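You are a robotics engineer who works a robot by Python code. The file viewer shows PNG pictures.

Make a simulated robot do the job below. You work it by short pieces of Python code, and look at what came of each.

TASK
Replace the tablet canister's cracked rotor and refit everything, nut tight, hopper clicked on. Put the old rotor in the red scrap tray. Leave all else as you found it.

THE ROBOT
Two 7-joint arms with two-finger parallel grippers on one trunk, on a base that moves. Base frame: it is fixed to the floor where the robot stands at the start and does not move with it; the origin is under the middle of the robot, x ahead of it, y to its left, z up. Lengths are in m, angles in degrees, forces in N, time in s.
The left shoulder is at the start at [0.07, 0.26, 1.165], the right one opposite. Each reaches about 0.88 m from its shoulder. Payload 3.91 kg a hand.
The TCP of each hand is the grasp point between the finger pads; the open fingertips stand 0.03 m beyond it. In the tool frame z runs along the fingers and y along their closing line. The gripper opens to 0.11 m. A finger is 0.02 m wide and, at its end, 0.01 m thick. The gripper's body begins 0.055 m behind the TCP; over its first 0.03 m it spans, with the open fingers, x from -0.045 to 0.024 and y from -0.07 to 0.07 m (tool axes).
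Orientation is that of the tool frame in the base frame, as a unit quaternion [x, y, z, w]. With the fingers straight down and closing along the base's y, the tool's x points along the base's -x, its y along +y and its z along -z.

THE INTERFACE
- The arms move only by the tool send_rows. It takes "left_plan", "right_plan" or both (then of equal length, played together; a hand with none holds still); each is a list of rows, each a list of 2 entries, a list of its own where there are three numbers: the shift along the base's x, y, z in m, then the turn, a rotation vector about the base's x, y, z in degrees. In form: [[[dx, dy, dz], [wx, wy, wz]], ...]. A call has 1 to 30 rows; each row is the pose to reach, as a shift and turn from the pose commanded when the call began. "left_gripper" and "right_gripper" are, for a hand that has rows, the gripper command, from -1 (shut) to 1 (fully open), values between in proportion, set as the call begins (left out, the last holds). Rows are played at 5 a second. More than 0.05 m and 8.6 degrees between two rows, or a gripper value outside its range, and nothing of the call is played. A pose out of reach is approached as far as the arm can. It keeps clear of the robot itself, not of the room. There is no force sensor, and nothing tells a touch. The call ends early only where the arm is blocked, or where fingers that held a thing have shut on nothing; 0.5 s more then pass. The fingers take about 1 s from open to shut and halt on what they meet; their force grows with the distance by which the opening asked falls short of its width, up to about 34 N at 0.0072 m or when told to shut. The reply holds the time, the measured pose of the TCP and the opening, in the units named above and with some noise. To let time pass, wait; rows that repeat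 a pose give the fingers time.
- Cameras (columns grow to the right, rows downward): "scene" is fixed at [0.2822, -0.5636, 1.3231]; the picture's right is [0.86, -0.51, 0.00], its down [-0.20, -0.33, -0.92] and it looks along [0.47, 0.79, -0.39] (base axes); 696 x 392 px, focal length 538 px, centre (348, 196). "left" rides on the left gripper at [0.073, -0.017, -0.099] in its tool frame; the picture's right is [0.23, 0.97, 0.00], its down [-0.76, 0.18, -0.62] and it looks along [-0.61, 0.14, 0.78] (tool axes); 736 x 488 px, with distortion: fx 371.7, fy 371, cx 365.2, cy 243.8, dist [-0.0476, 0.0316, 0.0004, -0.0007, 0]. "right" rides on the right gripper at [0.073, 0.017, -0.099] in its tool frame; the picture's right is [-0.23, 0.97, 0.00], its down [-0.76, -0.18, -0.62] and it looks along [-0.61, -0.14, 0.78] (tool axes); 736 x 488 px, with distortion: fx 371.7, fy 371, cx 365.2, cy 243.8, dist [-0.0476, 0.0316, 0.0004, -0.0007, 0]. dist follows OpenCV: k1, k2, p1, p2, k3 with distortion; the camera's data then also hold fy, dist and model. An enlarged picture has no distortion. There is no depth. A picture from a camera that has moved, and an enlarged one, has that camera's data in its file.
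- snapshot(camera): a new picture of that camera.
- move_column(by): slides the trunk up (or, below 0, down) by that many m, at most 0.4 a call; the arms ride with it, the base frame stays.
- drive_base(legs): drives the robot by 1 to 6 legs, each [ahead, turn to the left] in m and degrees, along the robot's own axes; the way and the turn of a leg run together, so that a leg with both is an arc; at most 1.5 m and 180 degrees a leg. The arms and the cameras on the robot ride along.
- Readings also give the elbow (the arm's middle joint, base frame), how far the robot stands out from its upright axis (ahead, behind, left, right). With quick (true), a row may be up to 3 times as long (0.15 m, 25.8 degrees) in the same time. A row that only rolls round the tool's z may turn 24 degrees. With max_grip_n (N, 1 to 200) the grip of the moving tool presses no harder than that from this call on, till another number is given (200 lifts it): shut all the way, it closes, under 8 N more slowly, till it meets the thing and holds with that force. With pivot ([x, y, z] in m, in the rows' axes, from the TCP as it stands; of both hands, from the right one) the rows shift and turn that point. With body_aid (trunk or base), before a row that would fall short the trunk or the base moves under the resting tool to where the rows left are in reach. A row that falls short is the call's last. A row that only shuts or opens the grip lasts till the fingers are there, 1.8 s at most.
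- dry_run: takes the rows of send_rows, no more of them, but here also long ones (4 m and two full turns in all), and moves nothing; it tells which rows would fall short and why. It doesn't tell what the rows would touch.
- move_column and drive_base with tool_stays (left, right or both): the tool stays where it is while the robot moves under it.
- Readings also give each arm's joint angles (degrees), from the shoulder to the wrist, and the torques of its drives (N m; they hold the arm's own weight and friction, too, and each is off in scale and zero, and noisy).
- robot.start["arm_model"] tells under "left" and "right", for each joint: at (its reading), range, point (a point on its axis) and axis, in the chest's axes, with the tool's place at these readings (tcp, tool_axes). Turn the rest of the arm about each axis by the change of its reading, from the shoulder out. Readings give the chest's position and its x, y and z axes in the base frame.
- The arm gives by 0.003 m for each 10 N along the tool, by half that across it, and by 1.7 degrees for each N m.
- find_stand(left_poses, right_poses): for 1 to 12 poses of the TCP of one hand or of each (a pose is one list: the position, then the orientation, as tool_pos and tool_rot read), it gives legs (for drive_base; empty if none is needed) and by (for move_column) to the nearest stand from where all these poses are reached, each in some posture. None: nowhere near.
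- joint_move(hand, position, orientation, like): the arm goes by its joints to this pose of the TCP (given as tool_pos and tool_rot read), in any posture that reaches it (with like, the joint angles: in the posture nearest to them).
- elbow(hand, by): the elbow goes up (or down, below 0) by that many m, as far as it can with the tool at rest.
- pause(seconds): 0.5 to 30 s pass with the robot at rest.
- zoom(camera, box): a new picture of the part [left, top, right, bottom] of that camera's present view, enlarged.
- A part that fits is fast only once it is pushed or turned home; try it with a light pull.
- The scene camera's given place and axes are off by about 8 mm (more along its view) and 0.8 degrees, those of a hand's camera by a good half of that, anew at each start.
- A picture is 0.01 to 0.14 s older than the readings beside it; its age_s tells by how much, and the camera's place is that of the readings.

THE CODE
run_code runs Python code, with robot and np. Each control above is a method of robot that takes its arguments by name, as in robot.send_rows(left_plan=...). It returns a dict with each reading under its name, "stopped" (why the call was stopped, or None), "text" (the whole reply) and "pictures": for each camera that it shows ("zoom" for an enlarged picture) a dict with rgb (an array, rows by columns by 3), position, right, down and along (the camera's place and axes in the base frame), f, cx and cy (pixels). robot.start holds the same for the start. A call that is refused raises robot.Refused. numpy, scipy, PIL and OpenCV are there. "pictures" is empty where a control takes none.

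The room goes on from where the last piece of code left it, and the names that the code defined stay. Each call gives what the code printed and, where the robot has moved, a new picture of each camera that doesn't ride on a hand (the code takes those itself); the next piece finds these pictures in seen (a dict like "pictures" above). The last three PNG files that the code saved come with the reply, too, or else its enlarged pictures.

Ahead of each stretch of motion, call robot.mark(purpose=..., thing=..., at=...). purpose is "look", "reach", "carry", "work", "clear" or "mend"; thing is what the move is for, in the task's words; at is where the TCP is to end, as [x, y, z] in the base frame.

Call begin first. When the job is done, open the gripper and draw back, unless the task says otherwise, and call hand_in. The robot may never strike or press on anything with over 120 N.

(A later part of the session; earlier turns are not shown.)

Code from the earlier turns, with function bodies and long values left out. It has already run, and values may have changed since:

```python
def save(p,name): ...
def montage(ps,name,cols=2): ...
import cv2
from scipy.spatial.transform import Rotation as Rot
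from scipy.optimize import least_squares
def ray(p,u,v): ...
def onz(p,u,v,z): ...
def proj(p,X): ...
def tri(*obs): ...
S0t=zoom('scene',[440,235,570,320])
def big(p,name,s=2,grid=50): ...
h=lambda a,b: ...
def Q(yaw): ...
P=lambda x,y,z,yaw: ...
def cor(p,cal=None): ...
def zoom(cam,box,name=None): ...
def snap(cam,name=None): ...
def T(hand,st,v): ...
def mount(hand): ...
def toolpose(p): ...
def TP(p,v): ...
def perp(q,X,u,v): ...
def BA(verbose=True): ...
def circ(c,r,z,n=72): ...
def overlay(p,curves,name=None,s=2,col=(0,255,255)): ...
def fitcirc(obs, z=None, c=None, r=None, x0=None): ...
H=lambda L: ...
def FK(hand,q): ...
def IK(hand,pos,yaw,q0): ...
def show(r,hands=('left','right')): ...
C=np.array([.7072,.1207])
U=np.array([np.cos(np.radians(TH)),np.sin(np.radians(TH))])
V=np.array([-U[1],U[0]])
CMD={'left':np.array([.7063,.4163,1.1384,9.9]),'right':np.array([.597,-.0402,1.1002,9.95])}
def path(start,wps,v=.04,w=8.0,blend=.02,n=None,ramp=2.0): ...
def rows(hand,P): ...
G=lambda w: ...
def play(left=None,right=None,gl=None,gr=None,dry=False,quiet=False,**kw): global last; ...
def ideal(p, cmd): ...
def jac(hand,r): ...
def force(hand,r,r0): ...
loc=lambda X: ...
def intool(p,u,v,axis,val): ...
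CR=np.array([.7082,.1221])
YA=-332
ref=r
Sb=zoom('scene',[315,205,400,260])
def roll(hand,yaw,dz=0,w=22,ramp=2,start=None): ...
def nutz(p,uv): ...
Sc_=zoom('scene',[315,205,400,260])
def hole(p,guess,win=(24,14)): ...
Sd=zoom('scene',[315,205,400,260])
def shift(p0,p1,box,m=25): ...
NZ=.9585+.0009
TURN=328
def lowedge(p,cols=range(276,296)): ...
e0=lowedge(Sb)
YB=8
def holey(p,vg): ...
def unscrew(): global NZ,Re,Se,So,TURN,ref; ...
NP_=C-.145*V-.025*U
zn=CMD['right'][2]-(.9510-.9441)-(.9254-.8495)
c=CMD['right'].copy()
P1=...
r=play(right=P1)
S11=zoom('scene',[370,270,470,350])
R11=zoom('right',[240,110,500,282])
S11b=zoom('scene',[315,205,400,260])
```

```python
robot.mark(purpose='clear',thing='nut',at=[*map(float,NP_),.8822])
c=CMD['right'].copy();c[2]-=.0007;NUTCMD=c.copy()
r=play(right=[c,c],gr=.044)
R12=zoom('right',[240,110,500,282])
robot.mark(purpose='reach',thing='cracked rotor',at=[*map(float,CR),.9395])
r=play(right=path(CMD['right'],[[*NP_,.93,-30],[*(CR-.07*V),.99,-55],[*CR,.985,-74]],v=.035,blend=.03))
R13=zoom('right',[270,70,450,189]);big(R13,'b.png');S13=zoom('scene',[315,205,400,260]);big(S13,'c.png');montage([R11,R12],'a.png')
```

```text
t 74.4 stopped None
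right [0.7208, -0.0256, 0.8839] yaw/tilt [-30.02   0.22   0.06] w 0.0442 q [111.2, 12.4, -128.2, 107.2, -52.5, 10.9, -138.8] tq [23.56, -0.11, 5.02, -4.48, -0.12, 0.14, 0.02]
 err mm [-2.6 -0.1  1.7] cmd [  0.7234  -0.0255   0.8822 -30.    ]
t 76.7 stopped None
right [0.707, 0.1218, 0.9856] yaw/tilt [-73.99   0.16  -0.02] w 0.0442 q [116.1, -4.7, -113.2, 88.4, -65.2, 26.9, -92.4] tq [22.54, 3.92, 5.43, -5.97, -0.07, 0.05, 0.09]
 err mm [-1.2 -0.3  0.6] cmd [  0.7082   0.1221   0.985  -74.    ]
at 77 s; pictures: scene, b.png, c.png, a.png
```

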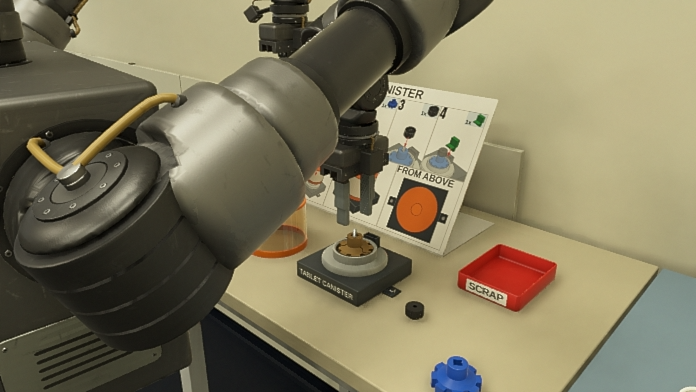

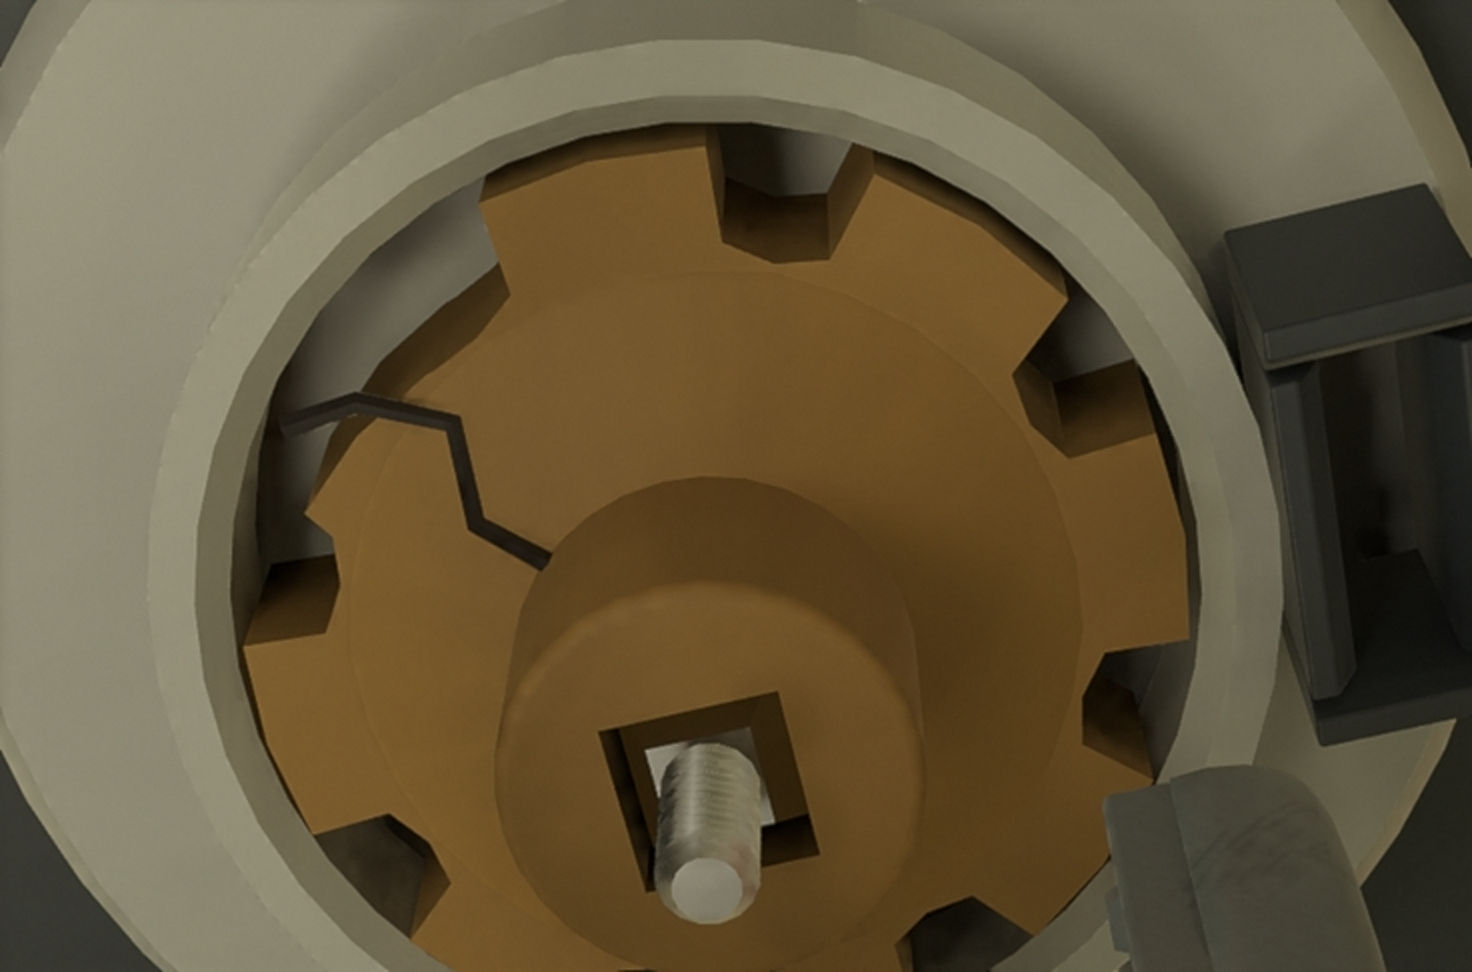

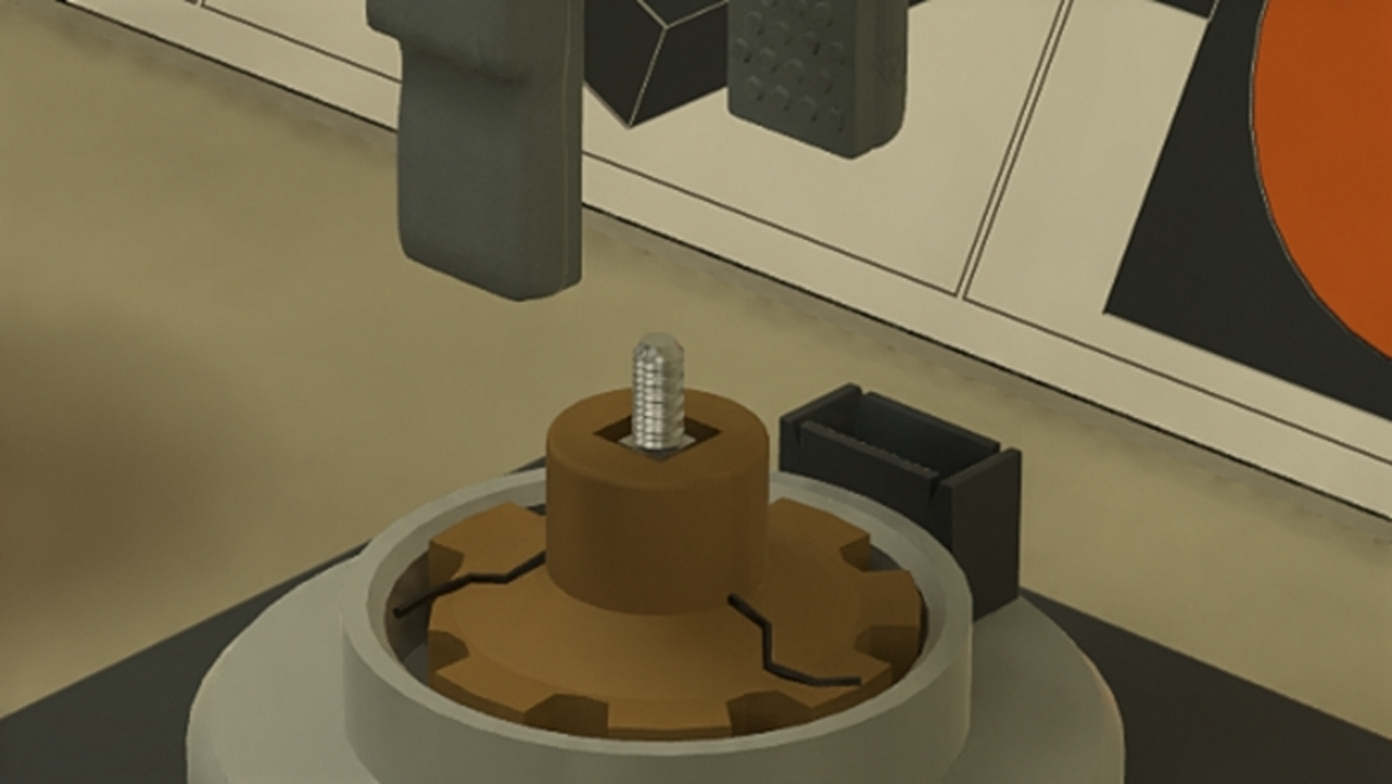

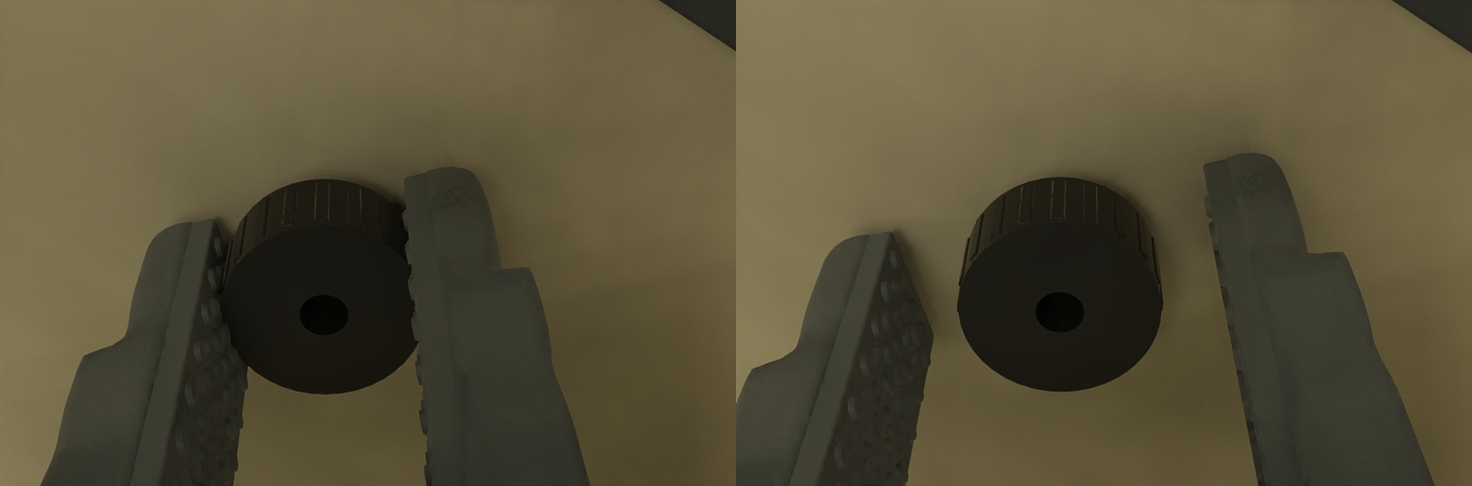

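```python
def sqinfo(P):
    P=np.array(P);return P.mean(0),[(round(float(np.linalg.norm(P[i]-P[i-1])),4),round(float((np.degrees(np.arctan2(*(P[i]-P[i-1])[1::-1]))+45)%90-45),1)) for i in range(4)]
print(sqinfo([intool(R13,*q,2,.986-.9254) for q in H([(599,732),(778,691),(820,853),(647,892)])]))
print(intool(R13,*h(707,890),2,.986-.937),nutz(S13,h(658,340)))
r=play(right=path(CMD['right'],[[*CR,.940,-74]],v=.025));ref=r
BOX=[240,110,500,282];SB=[315,205,400,260]
R14=zoom('right',BOX)
r=play(right=[CMD['right']],gr=0);print(force('right',r,ref))
R15=zoom('right',BOX);S15=zoom('scene',SB)
robot.mark(purpose='work',thing='cracked rotor',at=[*map(float,CR),.994])
r=play(right=path(CMD['right'],[[*CR,.994,-74]],v=.009,ramp=3));print(force('right',r,ref))
R16=zoom('right',BOX);R16w=zoom('right',[200,40,520,252]);S16=zoom('scene',SB)
montage([R15,R16,S15,S16],'a.png')
```

```text
(array([-0.0003,  0.0005,  0.0606]), [(0.0107, -0.6), (0.0108, -0.6), (0.0107, -0.7), (0.0108, -0.9)])
[-0.0005  0.0003  0.049 ] [0.7071 0.1208 0.9375]
t 77.9 stopped None
right [0.7054, 0.1221, 0.9412] yaw/tilt [-73.9    0.25   0.05] w 0.0442 q [111.3, -5.3, -115.2, 88.5, -63.2, 22.1, -91.9] tq [24.05, 3.17, 6.03, -5.91, -0.11, 0.02, -0.03]
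 err mm [-2.8  0.   1.2] cmd [  0.7082   0.1221   0.94   -74.    ]
t 78.6 stopped None
right [0.7057, 0.1224, 0.9411] yaw/tilt [-73.9    0.16  -0.02] w 0.0244 q [111.3, -5.3, -115.3, 88.3, -63.2, 22.2, -92.0] tq [22.77, 2.75, 5.71, -5.8, -0.1, 0.04, 0.08]
 err mm [-2.5  0.3  1.1] cmd [  0.7082   0.1221   0.94   -74.    ]
[ 0.1  0.6 -2.9]
t 80.9 stopped None
right [0.7059, 0.1219, 0.9961] yaw/tilt [-73.9    0.16  -0.02] w 0.0244 q [117.3, -4.8, -113.5, 88.4, -64.7, 28.1, -92.3] tq [22.88, 4.61, 5.38, -6.01, -0.24, 0.04, 0.13]
 err mm [-2.3 -0.2  2.1] cmd [  0.7082   0.1221   0.994  -74.    ]
[ 1.6 -1.2 -2.1]
at 81 s; pictures: scene, a.png
```

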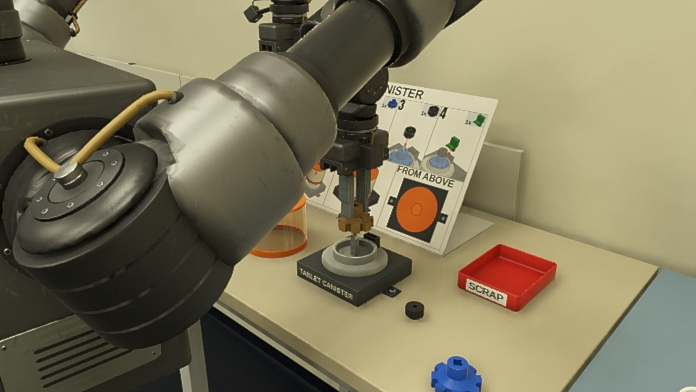

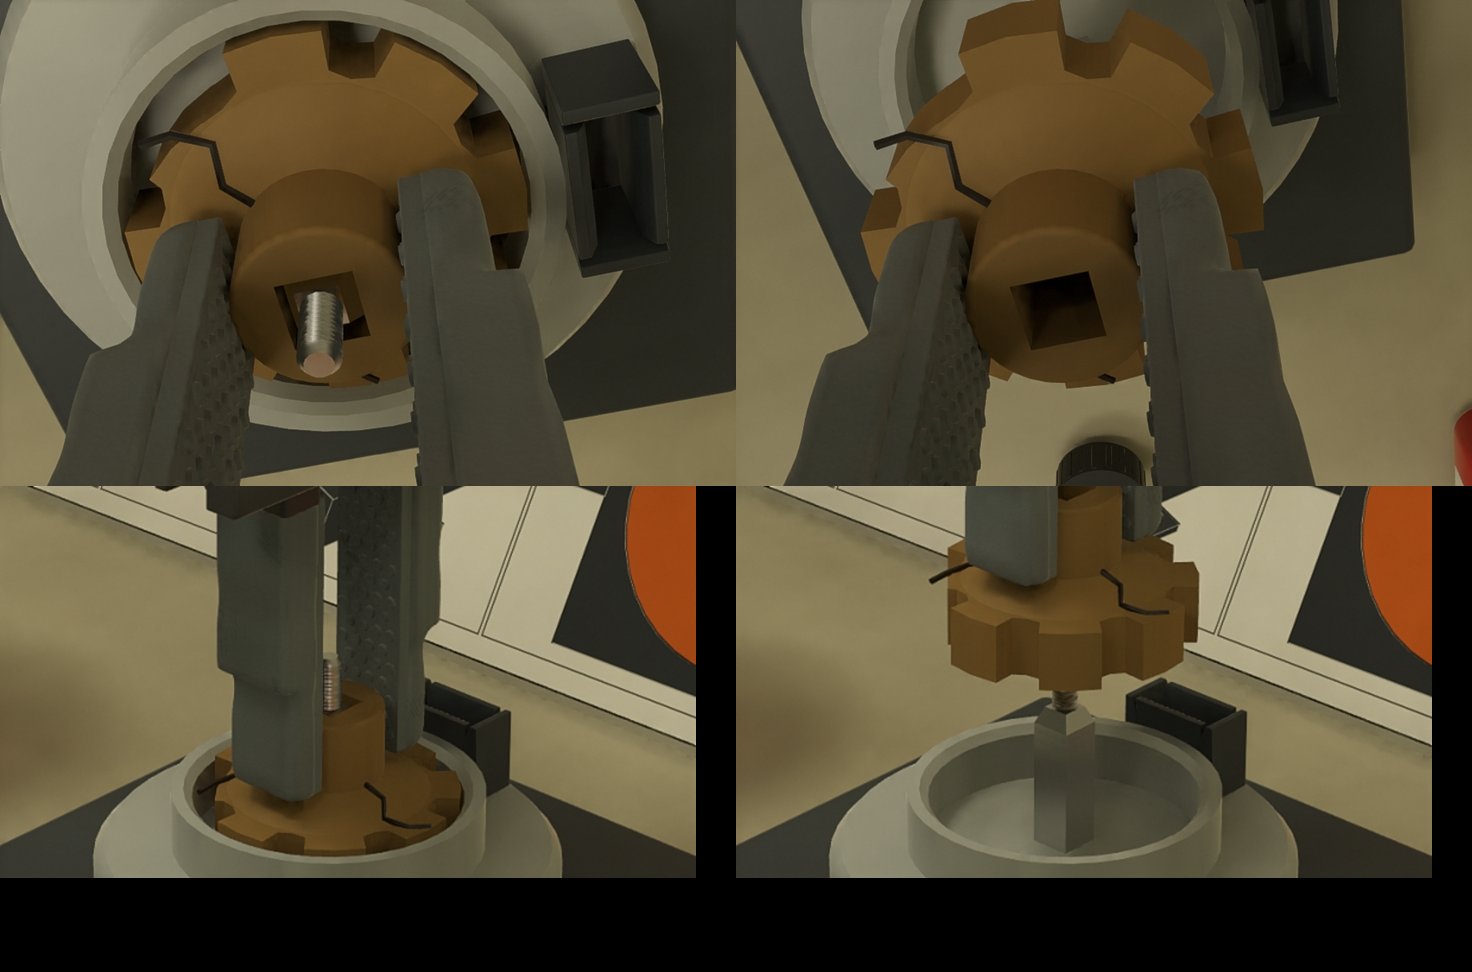

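```python
tc=np.mean([onz(cor(S0t),*q,.88) for q in ((868-736,168),(1150-736,287),(1325-736,132),(1057-736,40))],0)[:2]
TR=tc-.012*U-.003*V;print(tc,TR)
P1=np.r_[path(CMD['right'],[[*CR,1.01,-74],[*(CR-.1*V+.04*U),1.005,-66],[*TR,.975,-55],[*TR,.907,-55]],v=.035,blend=.02),[[*TR,.9035,-55]]];print(P1)
d=play(right=P1,dry=True)
if 'every row is in reach' in d['text']:
    robot.mark(purpose='carry',thing='cracked rotor',at=[*map(float,TR),.9035])
    r=play(right=P1)
    R17=zoom('right',BOX);R17f=snap('right');S17=zoom('scene',[440,225,570,320]);S17b=zoom('scene',SB)
    montage([R17,R17f,S17,S17b],'a.png')
```

```text
[ 0.9112 -0.0308] [ 0.9005 -0.0371]
[[  0.709    0.1211   1.0012 -73.9028]
 [  0.7195   0.1076   1.009  -72.6379]
 [  0.7403   0.0808   1.0076 -70.1162]
 [  0.7613   0.054    1.006  -67.5845]
 [  0.7853   0.0309   1.0024 -65.0602]
 [  0.814    0.0138   0.9956 -62.5475]
 [  0.8428  -0.0031   0.9887 -60.0351]
 [  0.8716  -0.02     0.9819 -57.5227]
 [  0.8971  -0.035    0.9719 -55.2992]
 [  0.9005  -0.0371   0.941  -55.    ]
 [  0.9005  -0.0371   0.9155 -55.    ]
 [  0.9005  -0.0371   0.907  -55.    ]
 [  0.9005  -0.0371   0.9035 -55.    ]]
13 every row is in reach
t 83.8 stopped None
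right [0.8973, -0.0361, 0.9056] yaw/tilt [-55.18   0.05  -0.1 ] w 0.0244 q [105.5, 3.9, -136.9, 58.8, -55.9, 35.8, -145.2] tq [26.44, -0.56, 2.58, -6.95, -0.27, 0.2, -0.04]
 err mm [-3.2  1.   2.1] cmd [  0.9005  -0.0371   0.9035 -55.    ]
at 84 s; pictures: scene, a.png
```

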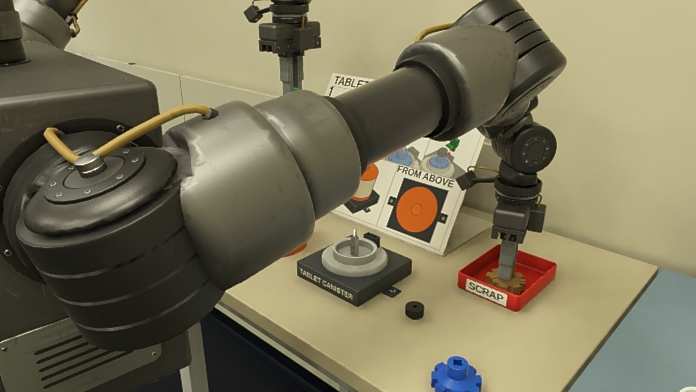

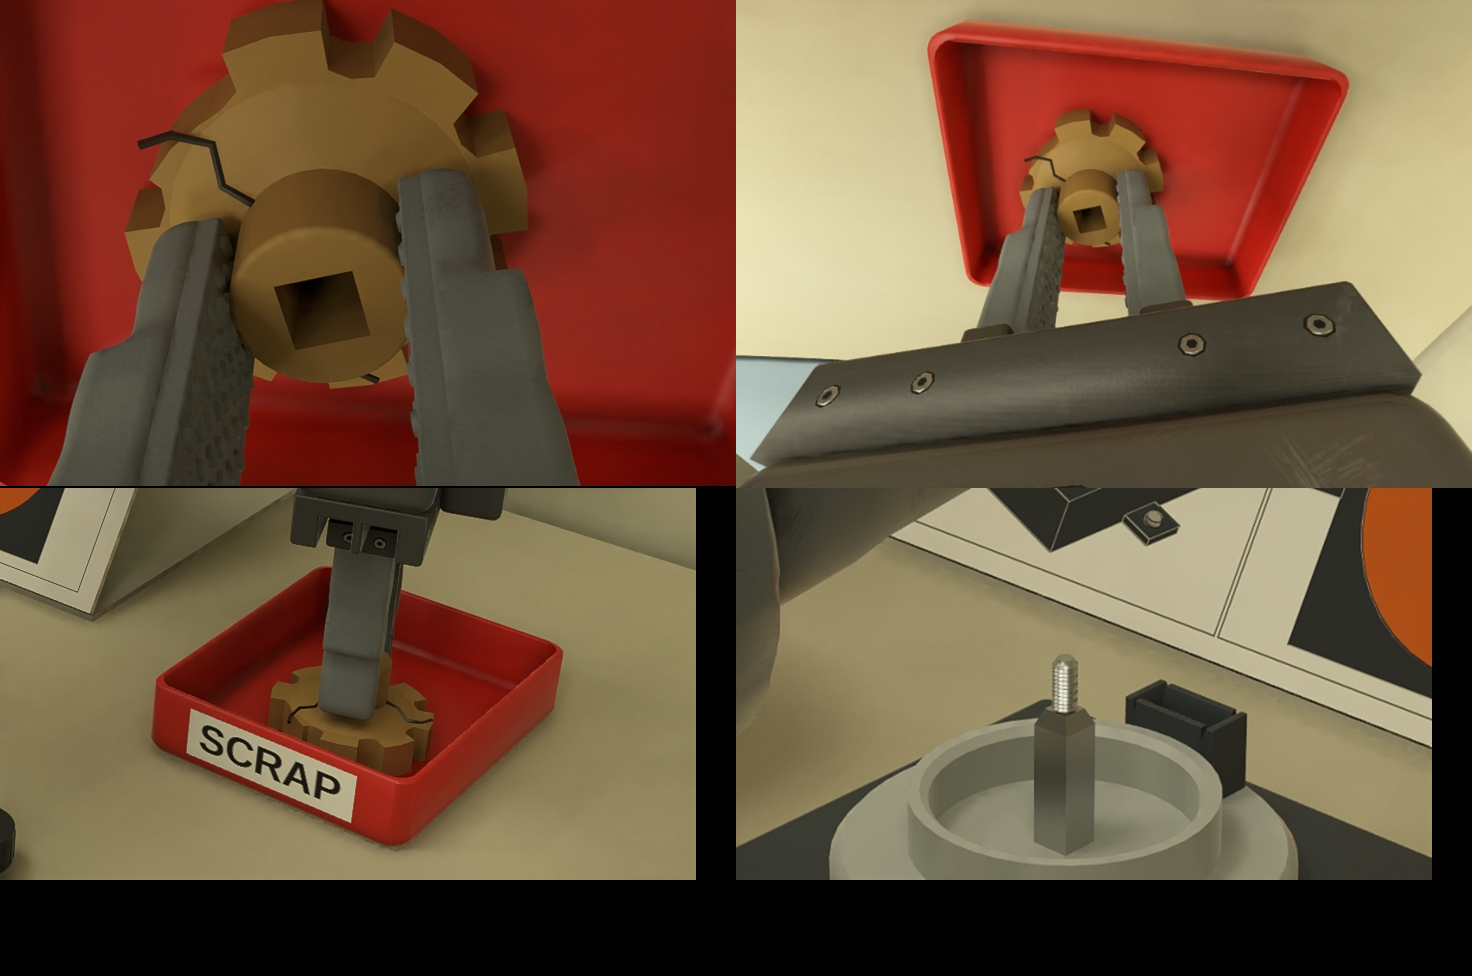

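```python
robot.mark(purpose='clear',thing='cracked rotor',at=[*map(float,TR),.9025])
c=CMD['right'].copy();c[2]-=.001
r=play(right=[c,c],gr=.044)
R18=zoom('right',BOX)
NR=np.array([.6785,-.1706])+[.0012,.0008]
robot.mark(purpose='reach',thing='new rotor',at=[*map(float,NR),.9])
r=play(right=path(CMD['right'],[[*TR,.955,-55],[*(NR+[.02,.012]),.96,-39],[*NR,.94,-37.7]],v=.04,blend=.025))
R19=zoom('right',[270,70,450,209]);big(R19,'b.png');S19=zoom('scene',[400,310,510,392]);montage([R17,R18,S19,zoom('scene',[440,225,570,320])],'a.png')
```

```text
t 84.5 stopped None
right [0.8977, -0.0375, 0.9033] yaw/tilt [-55.18   0.15  -0.05] w 0.0434 q [105.4, 3.8, -136.9, 58.7, -55.9, 35.8, -145.2] tq [27.99, 0.49, 2.88, -7.06, -0.11, 0.05, 0.05]
 err mm [-2.8 -0.4  0.8] cmd [  0.9005  -0.0371   0.9025 -55.    ]
t 87.0 stopped None
right [0.6774, -0.1694, 0.9416] yaw/tilt [-37.7   -0.04   0.11] w 0.0434 q [120.3, 36.9, -125.9, 128.7, -62.5, 8.7, -136.1] tq [18.17, -3.0, 5.01, -4.23, -0.22, 0.23, -0.02]
 err mm [-2.3  0.4  1.6] cmd [  0.6797  -0.1698   0.94   -37.7   ]
at 87 s; pictures: scene, b.png, a.png
```

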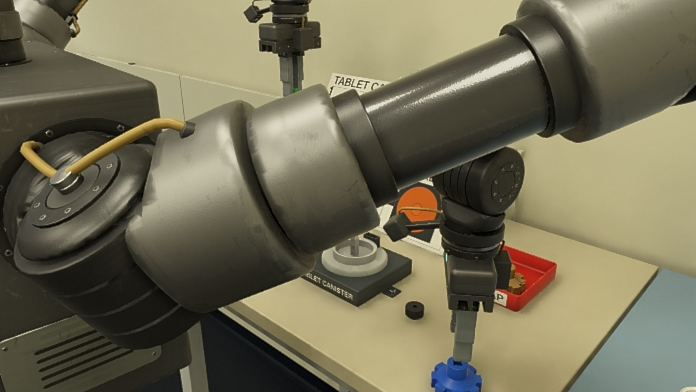

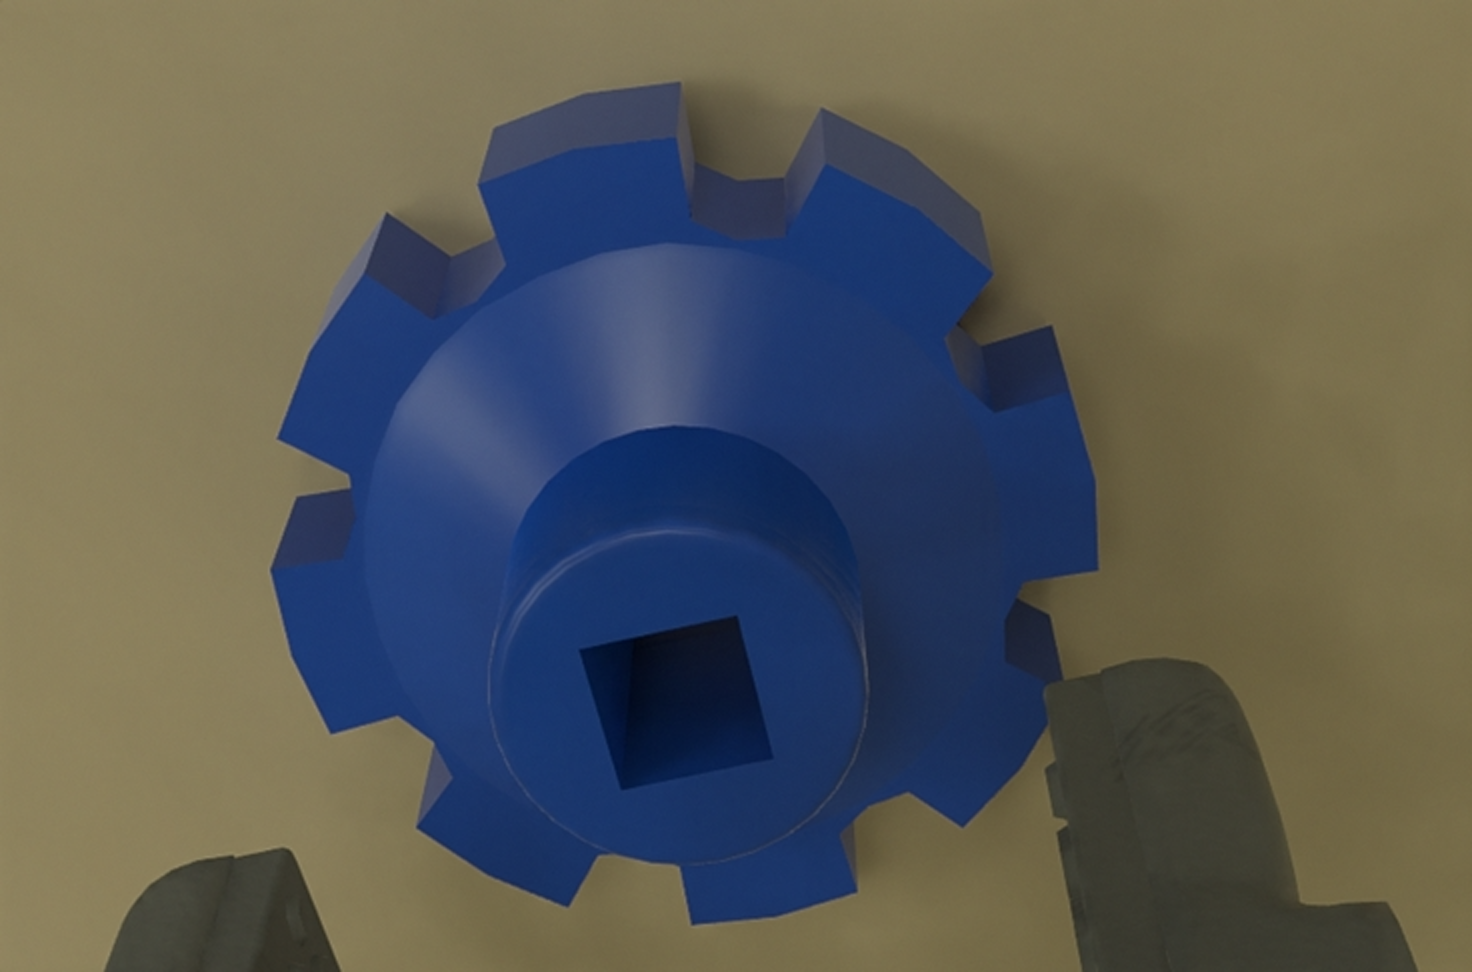

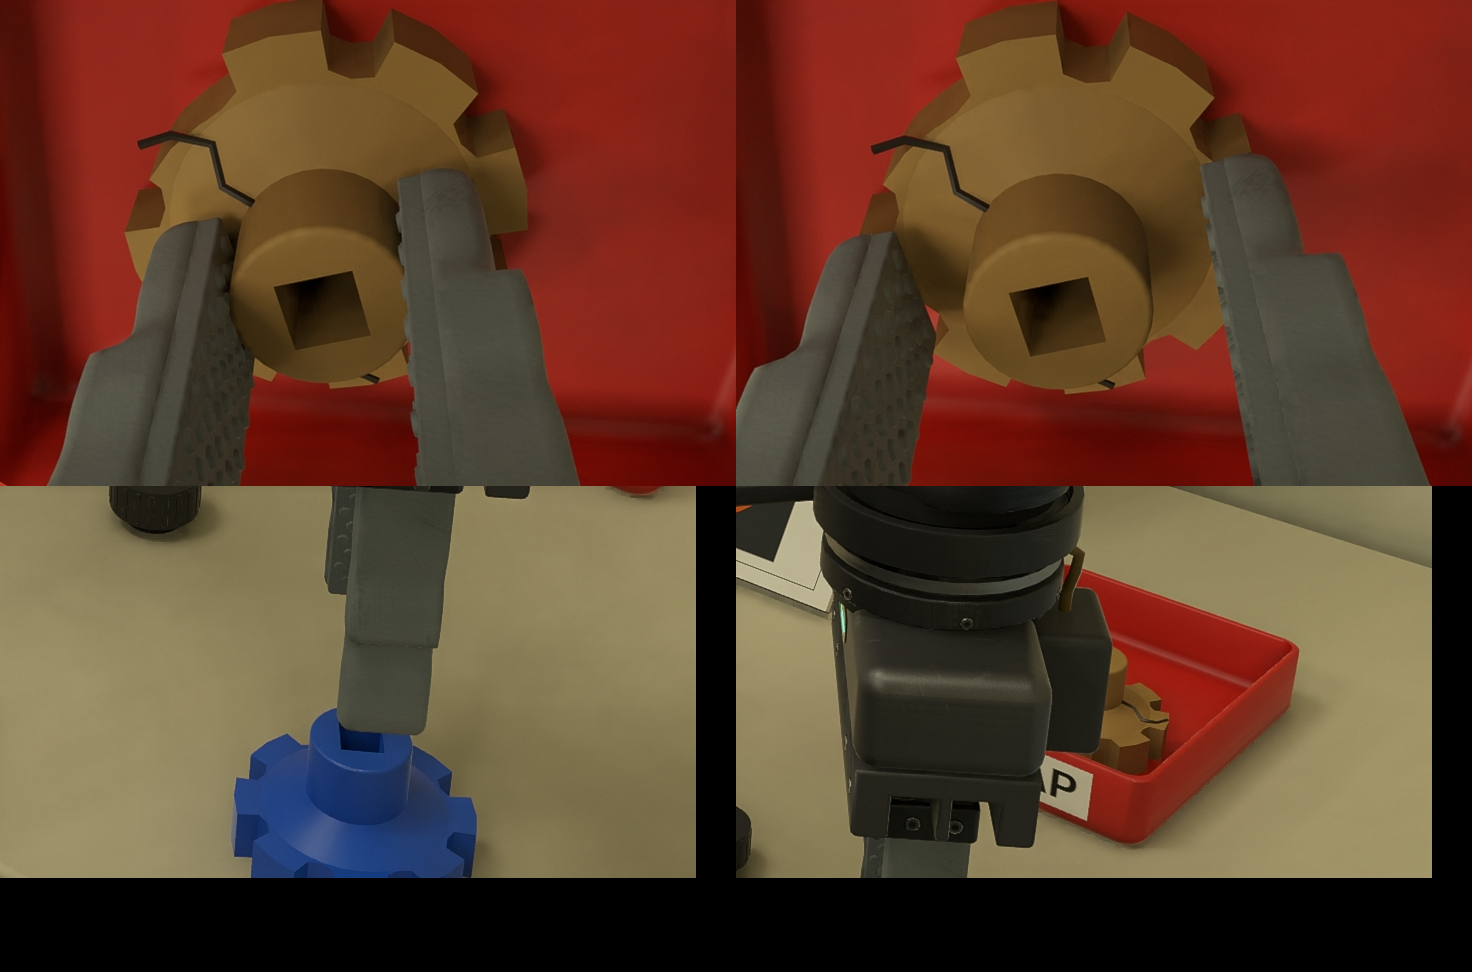

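```python
def subpix(p,pts,win=4):
    g=cv2.cvtColor(p['rgb'].astype('uint8'),cv2.COLOR_RGB2GRAY);c=np.array(pts,'float32').reshape(-1,1,2)
    return cv2.cornerSubPix(g,c,(win,win),(-1,-1),(3,50,.001)).reshape(-1,2)
def toolcirc(p,pts,z):
    P=np.array([intool(p,*q,2,z)[:2] for q in pts]);s=least_squares(lambda x:np.linalg.norm(P-x[:2],axis=1)-x[2],[0,0,.03]);return s.x,np.degrees(np.arctan2(*(P-s.x[:2]).T[::-1])).round(1)
teeth=H([(479,183),(675,137),(828,164),(992,272),(1067,392),(1098,570),(963,827),(857,891),(692,925),(569,906),(417,827),(331,733),(271,570),(278,438),(365,272)])
bore=H([(580,651),(738,616),(773,758),(621,790)])
for z in (.055,.056,.057): print(z,toolcirc(R19,teeth,z+.022)[0],sqinfo([intool(R19,*q,2,z) for q in bore]))
print(toolcirc(R19,teeth,.078)[1])
t13=H([(480,201),(704,146),(875,175),(1067,299),(1153,435),(1187,639),(1153,781),(1033,931),(315,833),(244,646)])
for z in (.0596,.0606,.0616):print('old',z,toolcirc(R13,t13,z+.022))
ob=[(274,288),(353,271),(371,334),(295,350)]
print('old in grip',sqinfo([intool(R17,*q,2,.0158) for q in ob]))
```

```text
0.055 [ 0.0011 -0.0017  0.0305] (array([ 0.0012, -0.0016,  0.055 ]), [(0.0106, 0.3), (0.0107, -0.2), (0.0106, 0.5), (0.0107, -0.1)])
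0.056 [ 0.0006 -0.0018  0.0307] (array([ 0.0007, -0.0018,  0.056 ]), [(0.0107, 0.3), (0.0108, -0.2), (0.0107, 0.5), (0.0108, -0.1)])
0.057 [ 0.0002 -0.0019  0.0309] (array([ 0.0002, -0.0019,  0.057 ]), [(0.0107, 0.3), (0.0109, -0.2), (0.0108, 0.5), (0.0108, -0.1)])
[ -12.6   13.    32.5   57.9   77.1  103.2  148.1  167.1 -167.  -148.
 -121.9 -102.8  -76.9  -57.8  -31.7]
old 0.0596 (array([0.0001, 0.0006, 0.0305]), array([ -13.3,   12.4,   31.6,   57.7,   76.8,  102.9,  121.9,  147.4,
       -103.7,  -77.6]))
old 0.0606 (array([-0.0003,  0.0005,  0.0307]), array([ -13.3,   12.4,   31.6,   57.7,   76.8,  102.9,  121.9,  147.4,
       -103.7,  -77.6]))
old 0.0616 (array([-0.0008,  0.0004,  0.0308]), array([ -13.3,   12.4,   31.6,   57.7,   76.8,  102.9,  121.9,  147.4,
       -103.7,  -77.6]))
old in grip (array([-0.0001, -0.    ,  0.0158]), [(0.0106, -0.4), (0.0109, -1.0), (0.0105, -0.7), (0.0109, -1.3)])
at 87 s; pictures: none, as the robot has not moved
```

```python
def t2w(yaw,v): return Rot.from_quat(Q(yaw)).apply([v[0],v[1],0])[:2]
NR=NR+t2w(-37.7,(.0007,-.0019))
r=play(right=path(CMD['right'],[[*NR,.900,-37.7]],v=.025))
r=play(right=[CMD['right']],gr=0)
R20=zoom('right',BOX)
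if .022<r['right_width']<.027:
    robot.mark(purpose='carry',thing='new rotor',at=[*map(float,CR),.994])
    P1=path(CMD['right'],[[*NR,.945,-39],[*(CR-.09*V-.02*U),1.008,-66],[*CR,1.008,-73.6],[*CR,.994,-73.6]],v=.035,blend=.02,ramp=2.5)
    r=play(right=P1);ref=r
    R21=zoom('right',BOX);S21=zoom('scene',SB);R21w=zoom('right',[200,40,520,252])
    montage([R16,R21,S16,S21],'a.png')
    print('surroundings shift',shift(R16,R21,(535,10,700,130)))
```

```text
t 88.1 stopped None
right [0.6772, -0.1726, 0.9016] yaw/tilt [-37.7    0.11   0.04] w 0.0434 q [114.4, 36.7, -127.2, 127.7, -61.1, 2.7, -137.1] tq [19.54, -2.72, 5.27, -3.26, -0.13, 0.11, 0.07]
 err mm [-0.8 -1.7  1.6] cmd [  0.678   -0.1709   0.9    -37.7   ]
t 88.9 stopped None
right [0.6745, -0.1722, 0.9013] yaw/tilt [-37.7    0.11   0.04] w 0.0244 q [114.4, 36.6, -127.1, 127.8, -61.1, 2.6, -136.9] tq [18.72, -3.33, 5.52, -3.66, -0.14, 0.16, 0.02]
 err mm [-3.5 -1.3  1.3] cmd [  0.678   -0.1709   0.9    -37.7   ]
t 92.0 stopped None
right [0.7069, 0.1219, 0.9947] yaw/tilt [-73.74  -0.07   0.09] w 0.0244 q [116.4, -4.4, -111.7, 88.4, -66.7, 26.8, -93.0] tq [22.84, 4.43, 5.49, -5.95, -0.12, 0.13, 0.0]
 err mm [-1.3 -0.2  0.7] cmd [  0.7082   0.1221   0.994  -73.6   ]
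surroundings shift (-1.09, 2.54, 0.99)
at 92 s; pictures: scene, a.png
```

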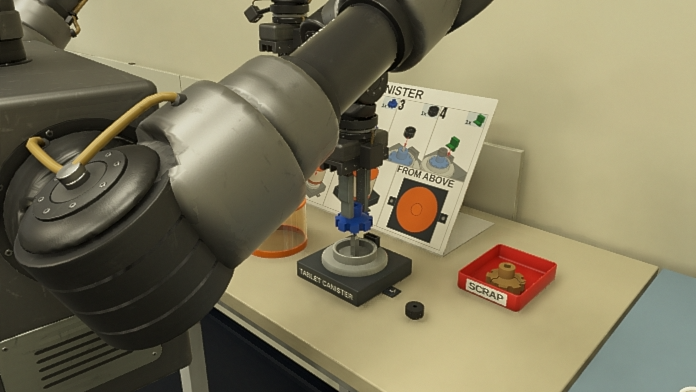

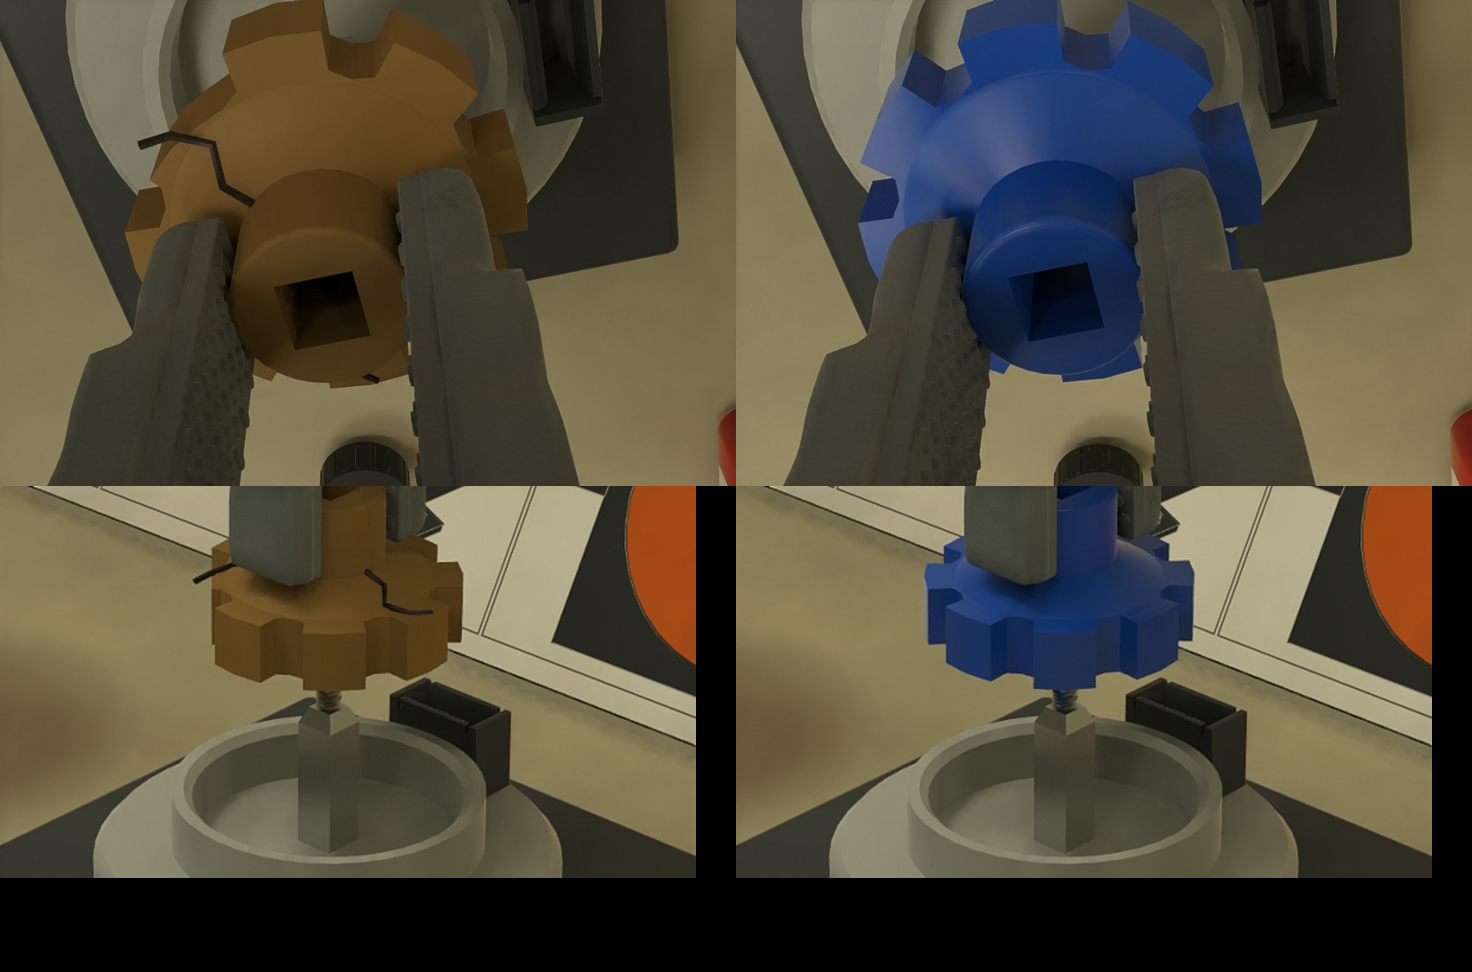

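```python
CI=CR-.0013*V
robot.mark(purpose='work',thing='new rotor',at=[*map(float,CI),.939])
r=play(right=path(CMD['right'],[[*CI,.987,-73.7],[*CI,.962,-73.7]],v=.006,blend=0));print(force('right',r,ref))
R22=zoom('right',BOX);S22=zoom('scene',SB)
montage([R21,R22,S21,S22],'a.png');print(shift(R21,R22,(250,230,390,350)))
```

```text
t 93.8 stopped None
right [0.7056, 0.1197, 0.9623] yaw/tilt [-73.65  -0.14   0.18] w 0.0244 q [113.1, -4.4, -113.1, 89.0, -65.3, 23.3, -92.6] tq [23.05, 3.13, 6.14, -5.69, -0.19, 0.1, 0.03]
 err mm [-3.  -1.2  0.3] cmd [  0.7086   0.1209   0.962  -73.7   ]
[-1.6  1.1  0.7]
(-0.1, 0.36, 0.931)
at 94 s; pictures: scene, a.png
```

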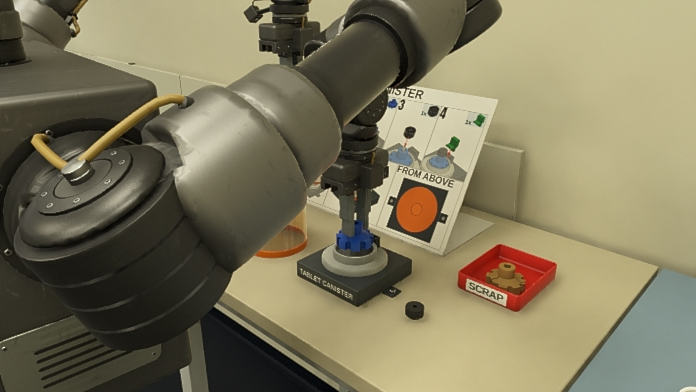

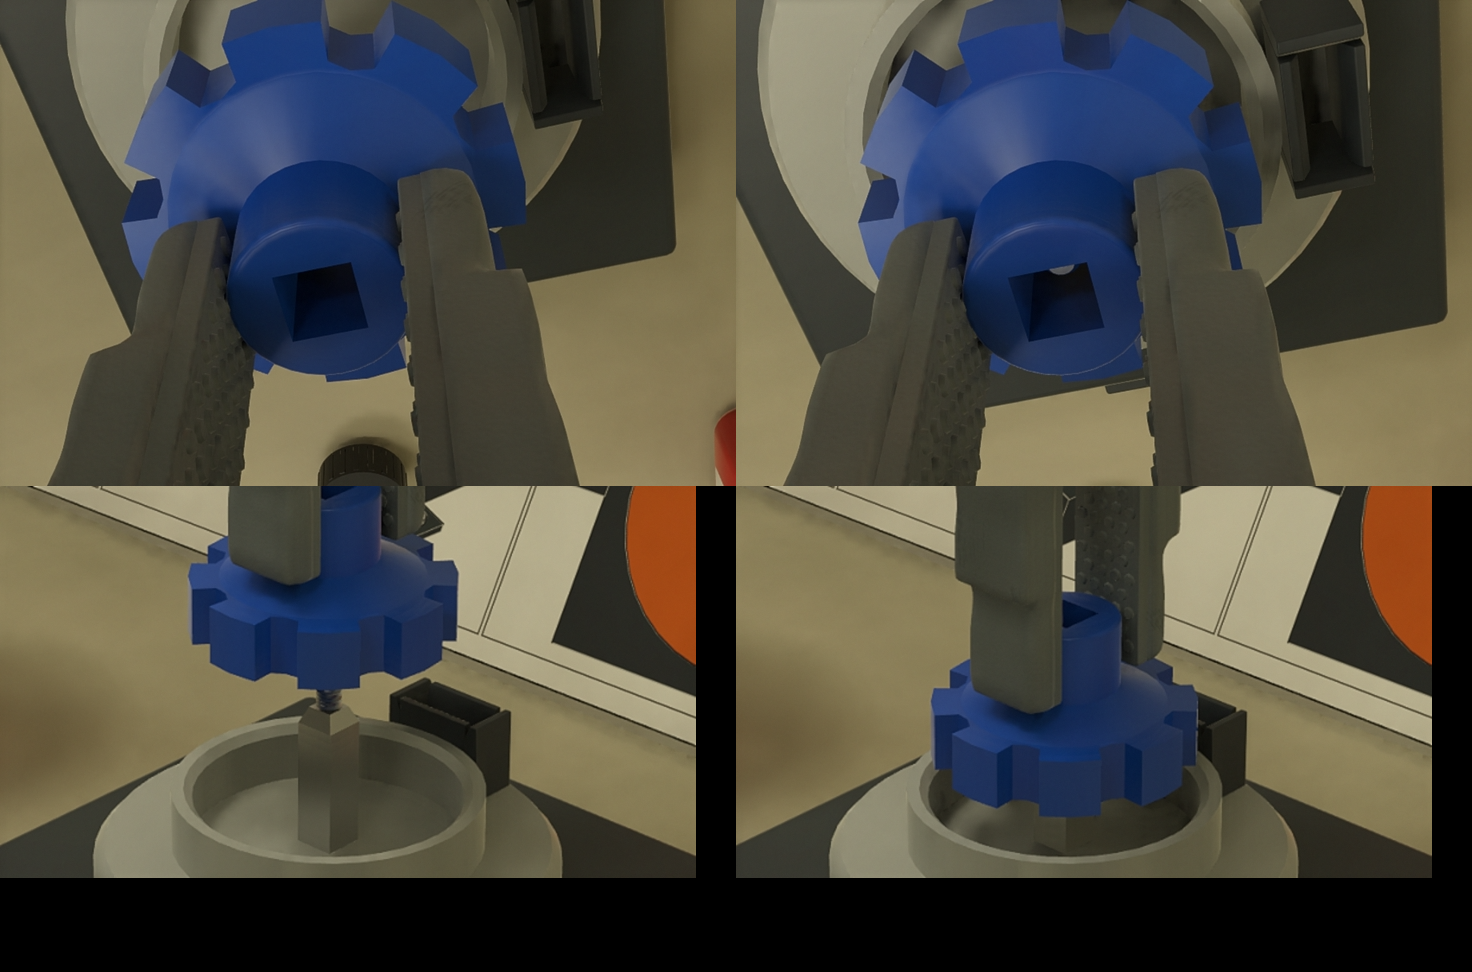

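```python
r=play(right=path(CMD['right'],[[*CI,.9378,-73.7]],v=.007));print(force('right',r,ref))
R23=zoom('right',BOX);S23=zoom('scene',SB)
montage([R15,R23,S15,S23],'a.png');print(shift(R21,R23,(250,100,390,230)))
```

```text
t 95.3 stopped None
right [0.707, 0.1205, 0.9411] yaw/tilt [-73.74  -0.07   0.09] w 0.0244 q [110.7, -4.8, -114.3, 88.6, -64.3, 21.2, -92.6] tq [20.36, 2.2, 4.66, -5.02, 0.09, 0.12, -0.02]
 err mm [-1.6 -0.4  3.3] cmd [  0.7086   0.1209   0.9378 -73.7   ]
[-1.5  1.6 -5.9]
(0.2, 0.02, 0.987)
at 95 s; pictures: scene, a.png
```

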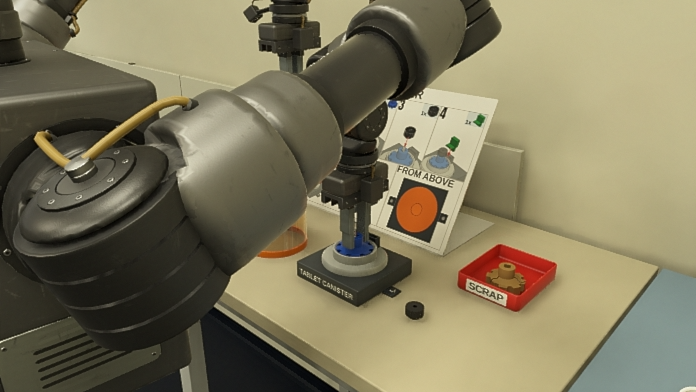

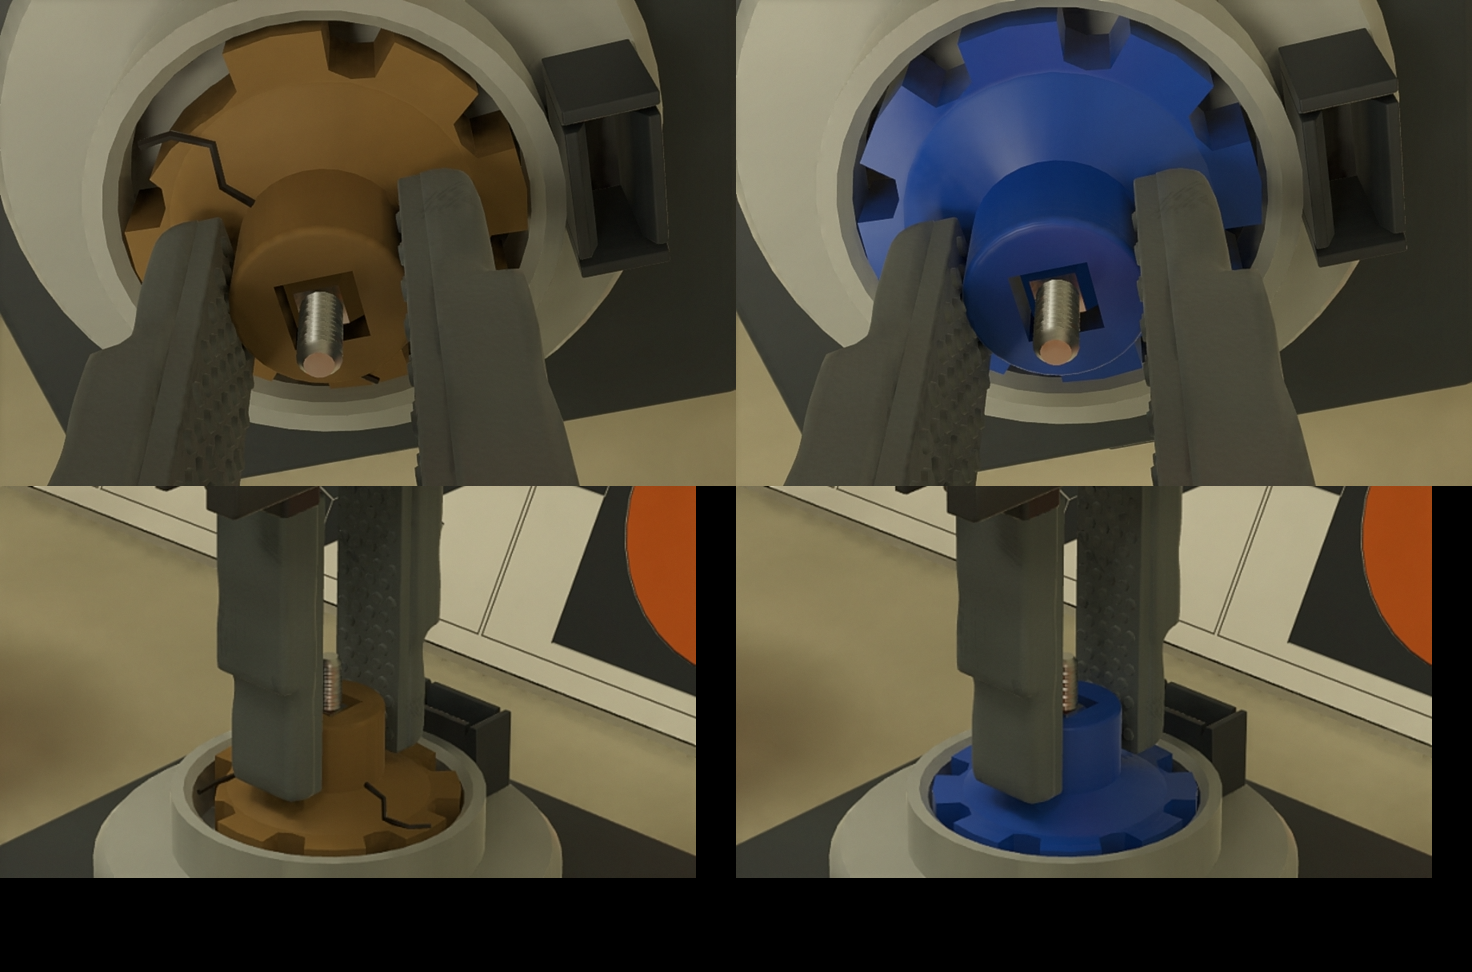

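```python
robot.mark(purpose='clear',thing='new rotor',at=[*map(float,CI),.9398])
c=CMD['right'].copy();c[2]=.9398
r=play(right=[c,c],gr=.044)
robot.mark(purpose='reach',thing='nut',at=[*map(float,NUTCMD[:3])])
P1=path(CMD['right'],[[*CI,.99,-72],[*(CI-.05*V),.99,-57],[*NP_,.945,-33],[*NP_,.92,-30],NUTCMD],v=.035,blend=.02,ramp=2.5)
r=play(right=P1)
R24=zoom('right',BOX);montage([R12,R24],'a.png');print(shift(R12,R24,(220,170,430,395)))
```

```text
t 96.1 stopped None
right [0.7072, 0.1207, 0.9408] yaw/tilt [-73.74   0.02   0.16] w 0.0434 q [110.7, -4.8, -114.3, 88.6, -64.3, 21.2, -92.6] tq [23.35, 3.16, 5.97, -5.71, -0.21, 0.09, 0.04]
 err mm [-1.4 -0.2  1. ] cmd [  0.7086   0.1209   0.9398 -73.7   ]
t 98.7 stopped None
right [0.7201, -0.0257, 0.8828] yaw/tilt [-30.02   0.06  -0.22] w 0.0434 q [110.5, 12.7, -126.9, 106.9, -54.2, 10.5, -139.1] tq [22.63, 0.87, 5.53, -4.24, -0.08, 0.15, -0.03]
 err mm [-3.3 -0.2  0.6] cmd [  0.7234  -0.0255   0.8822 -30.    ]
(1.74, -2.68, 0.994)
at 99 s; pictures: scene, a.png
```

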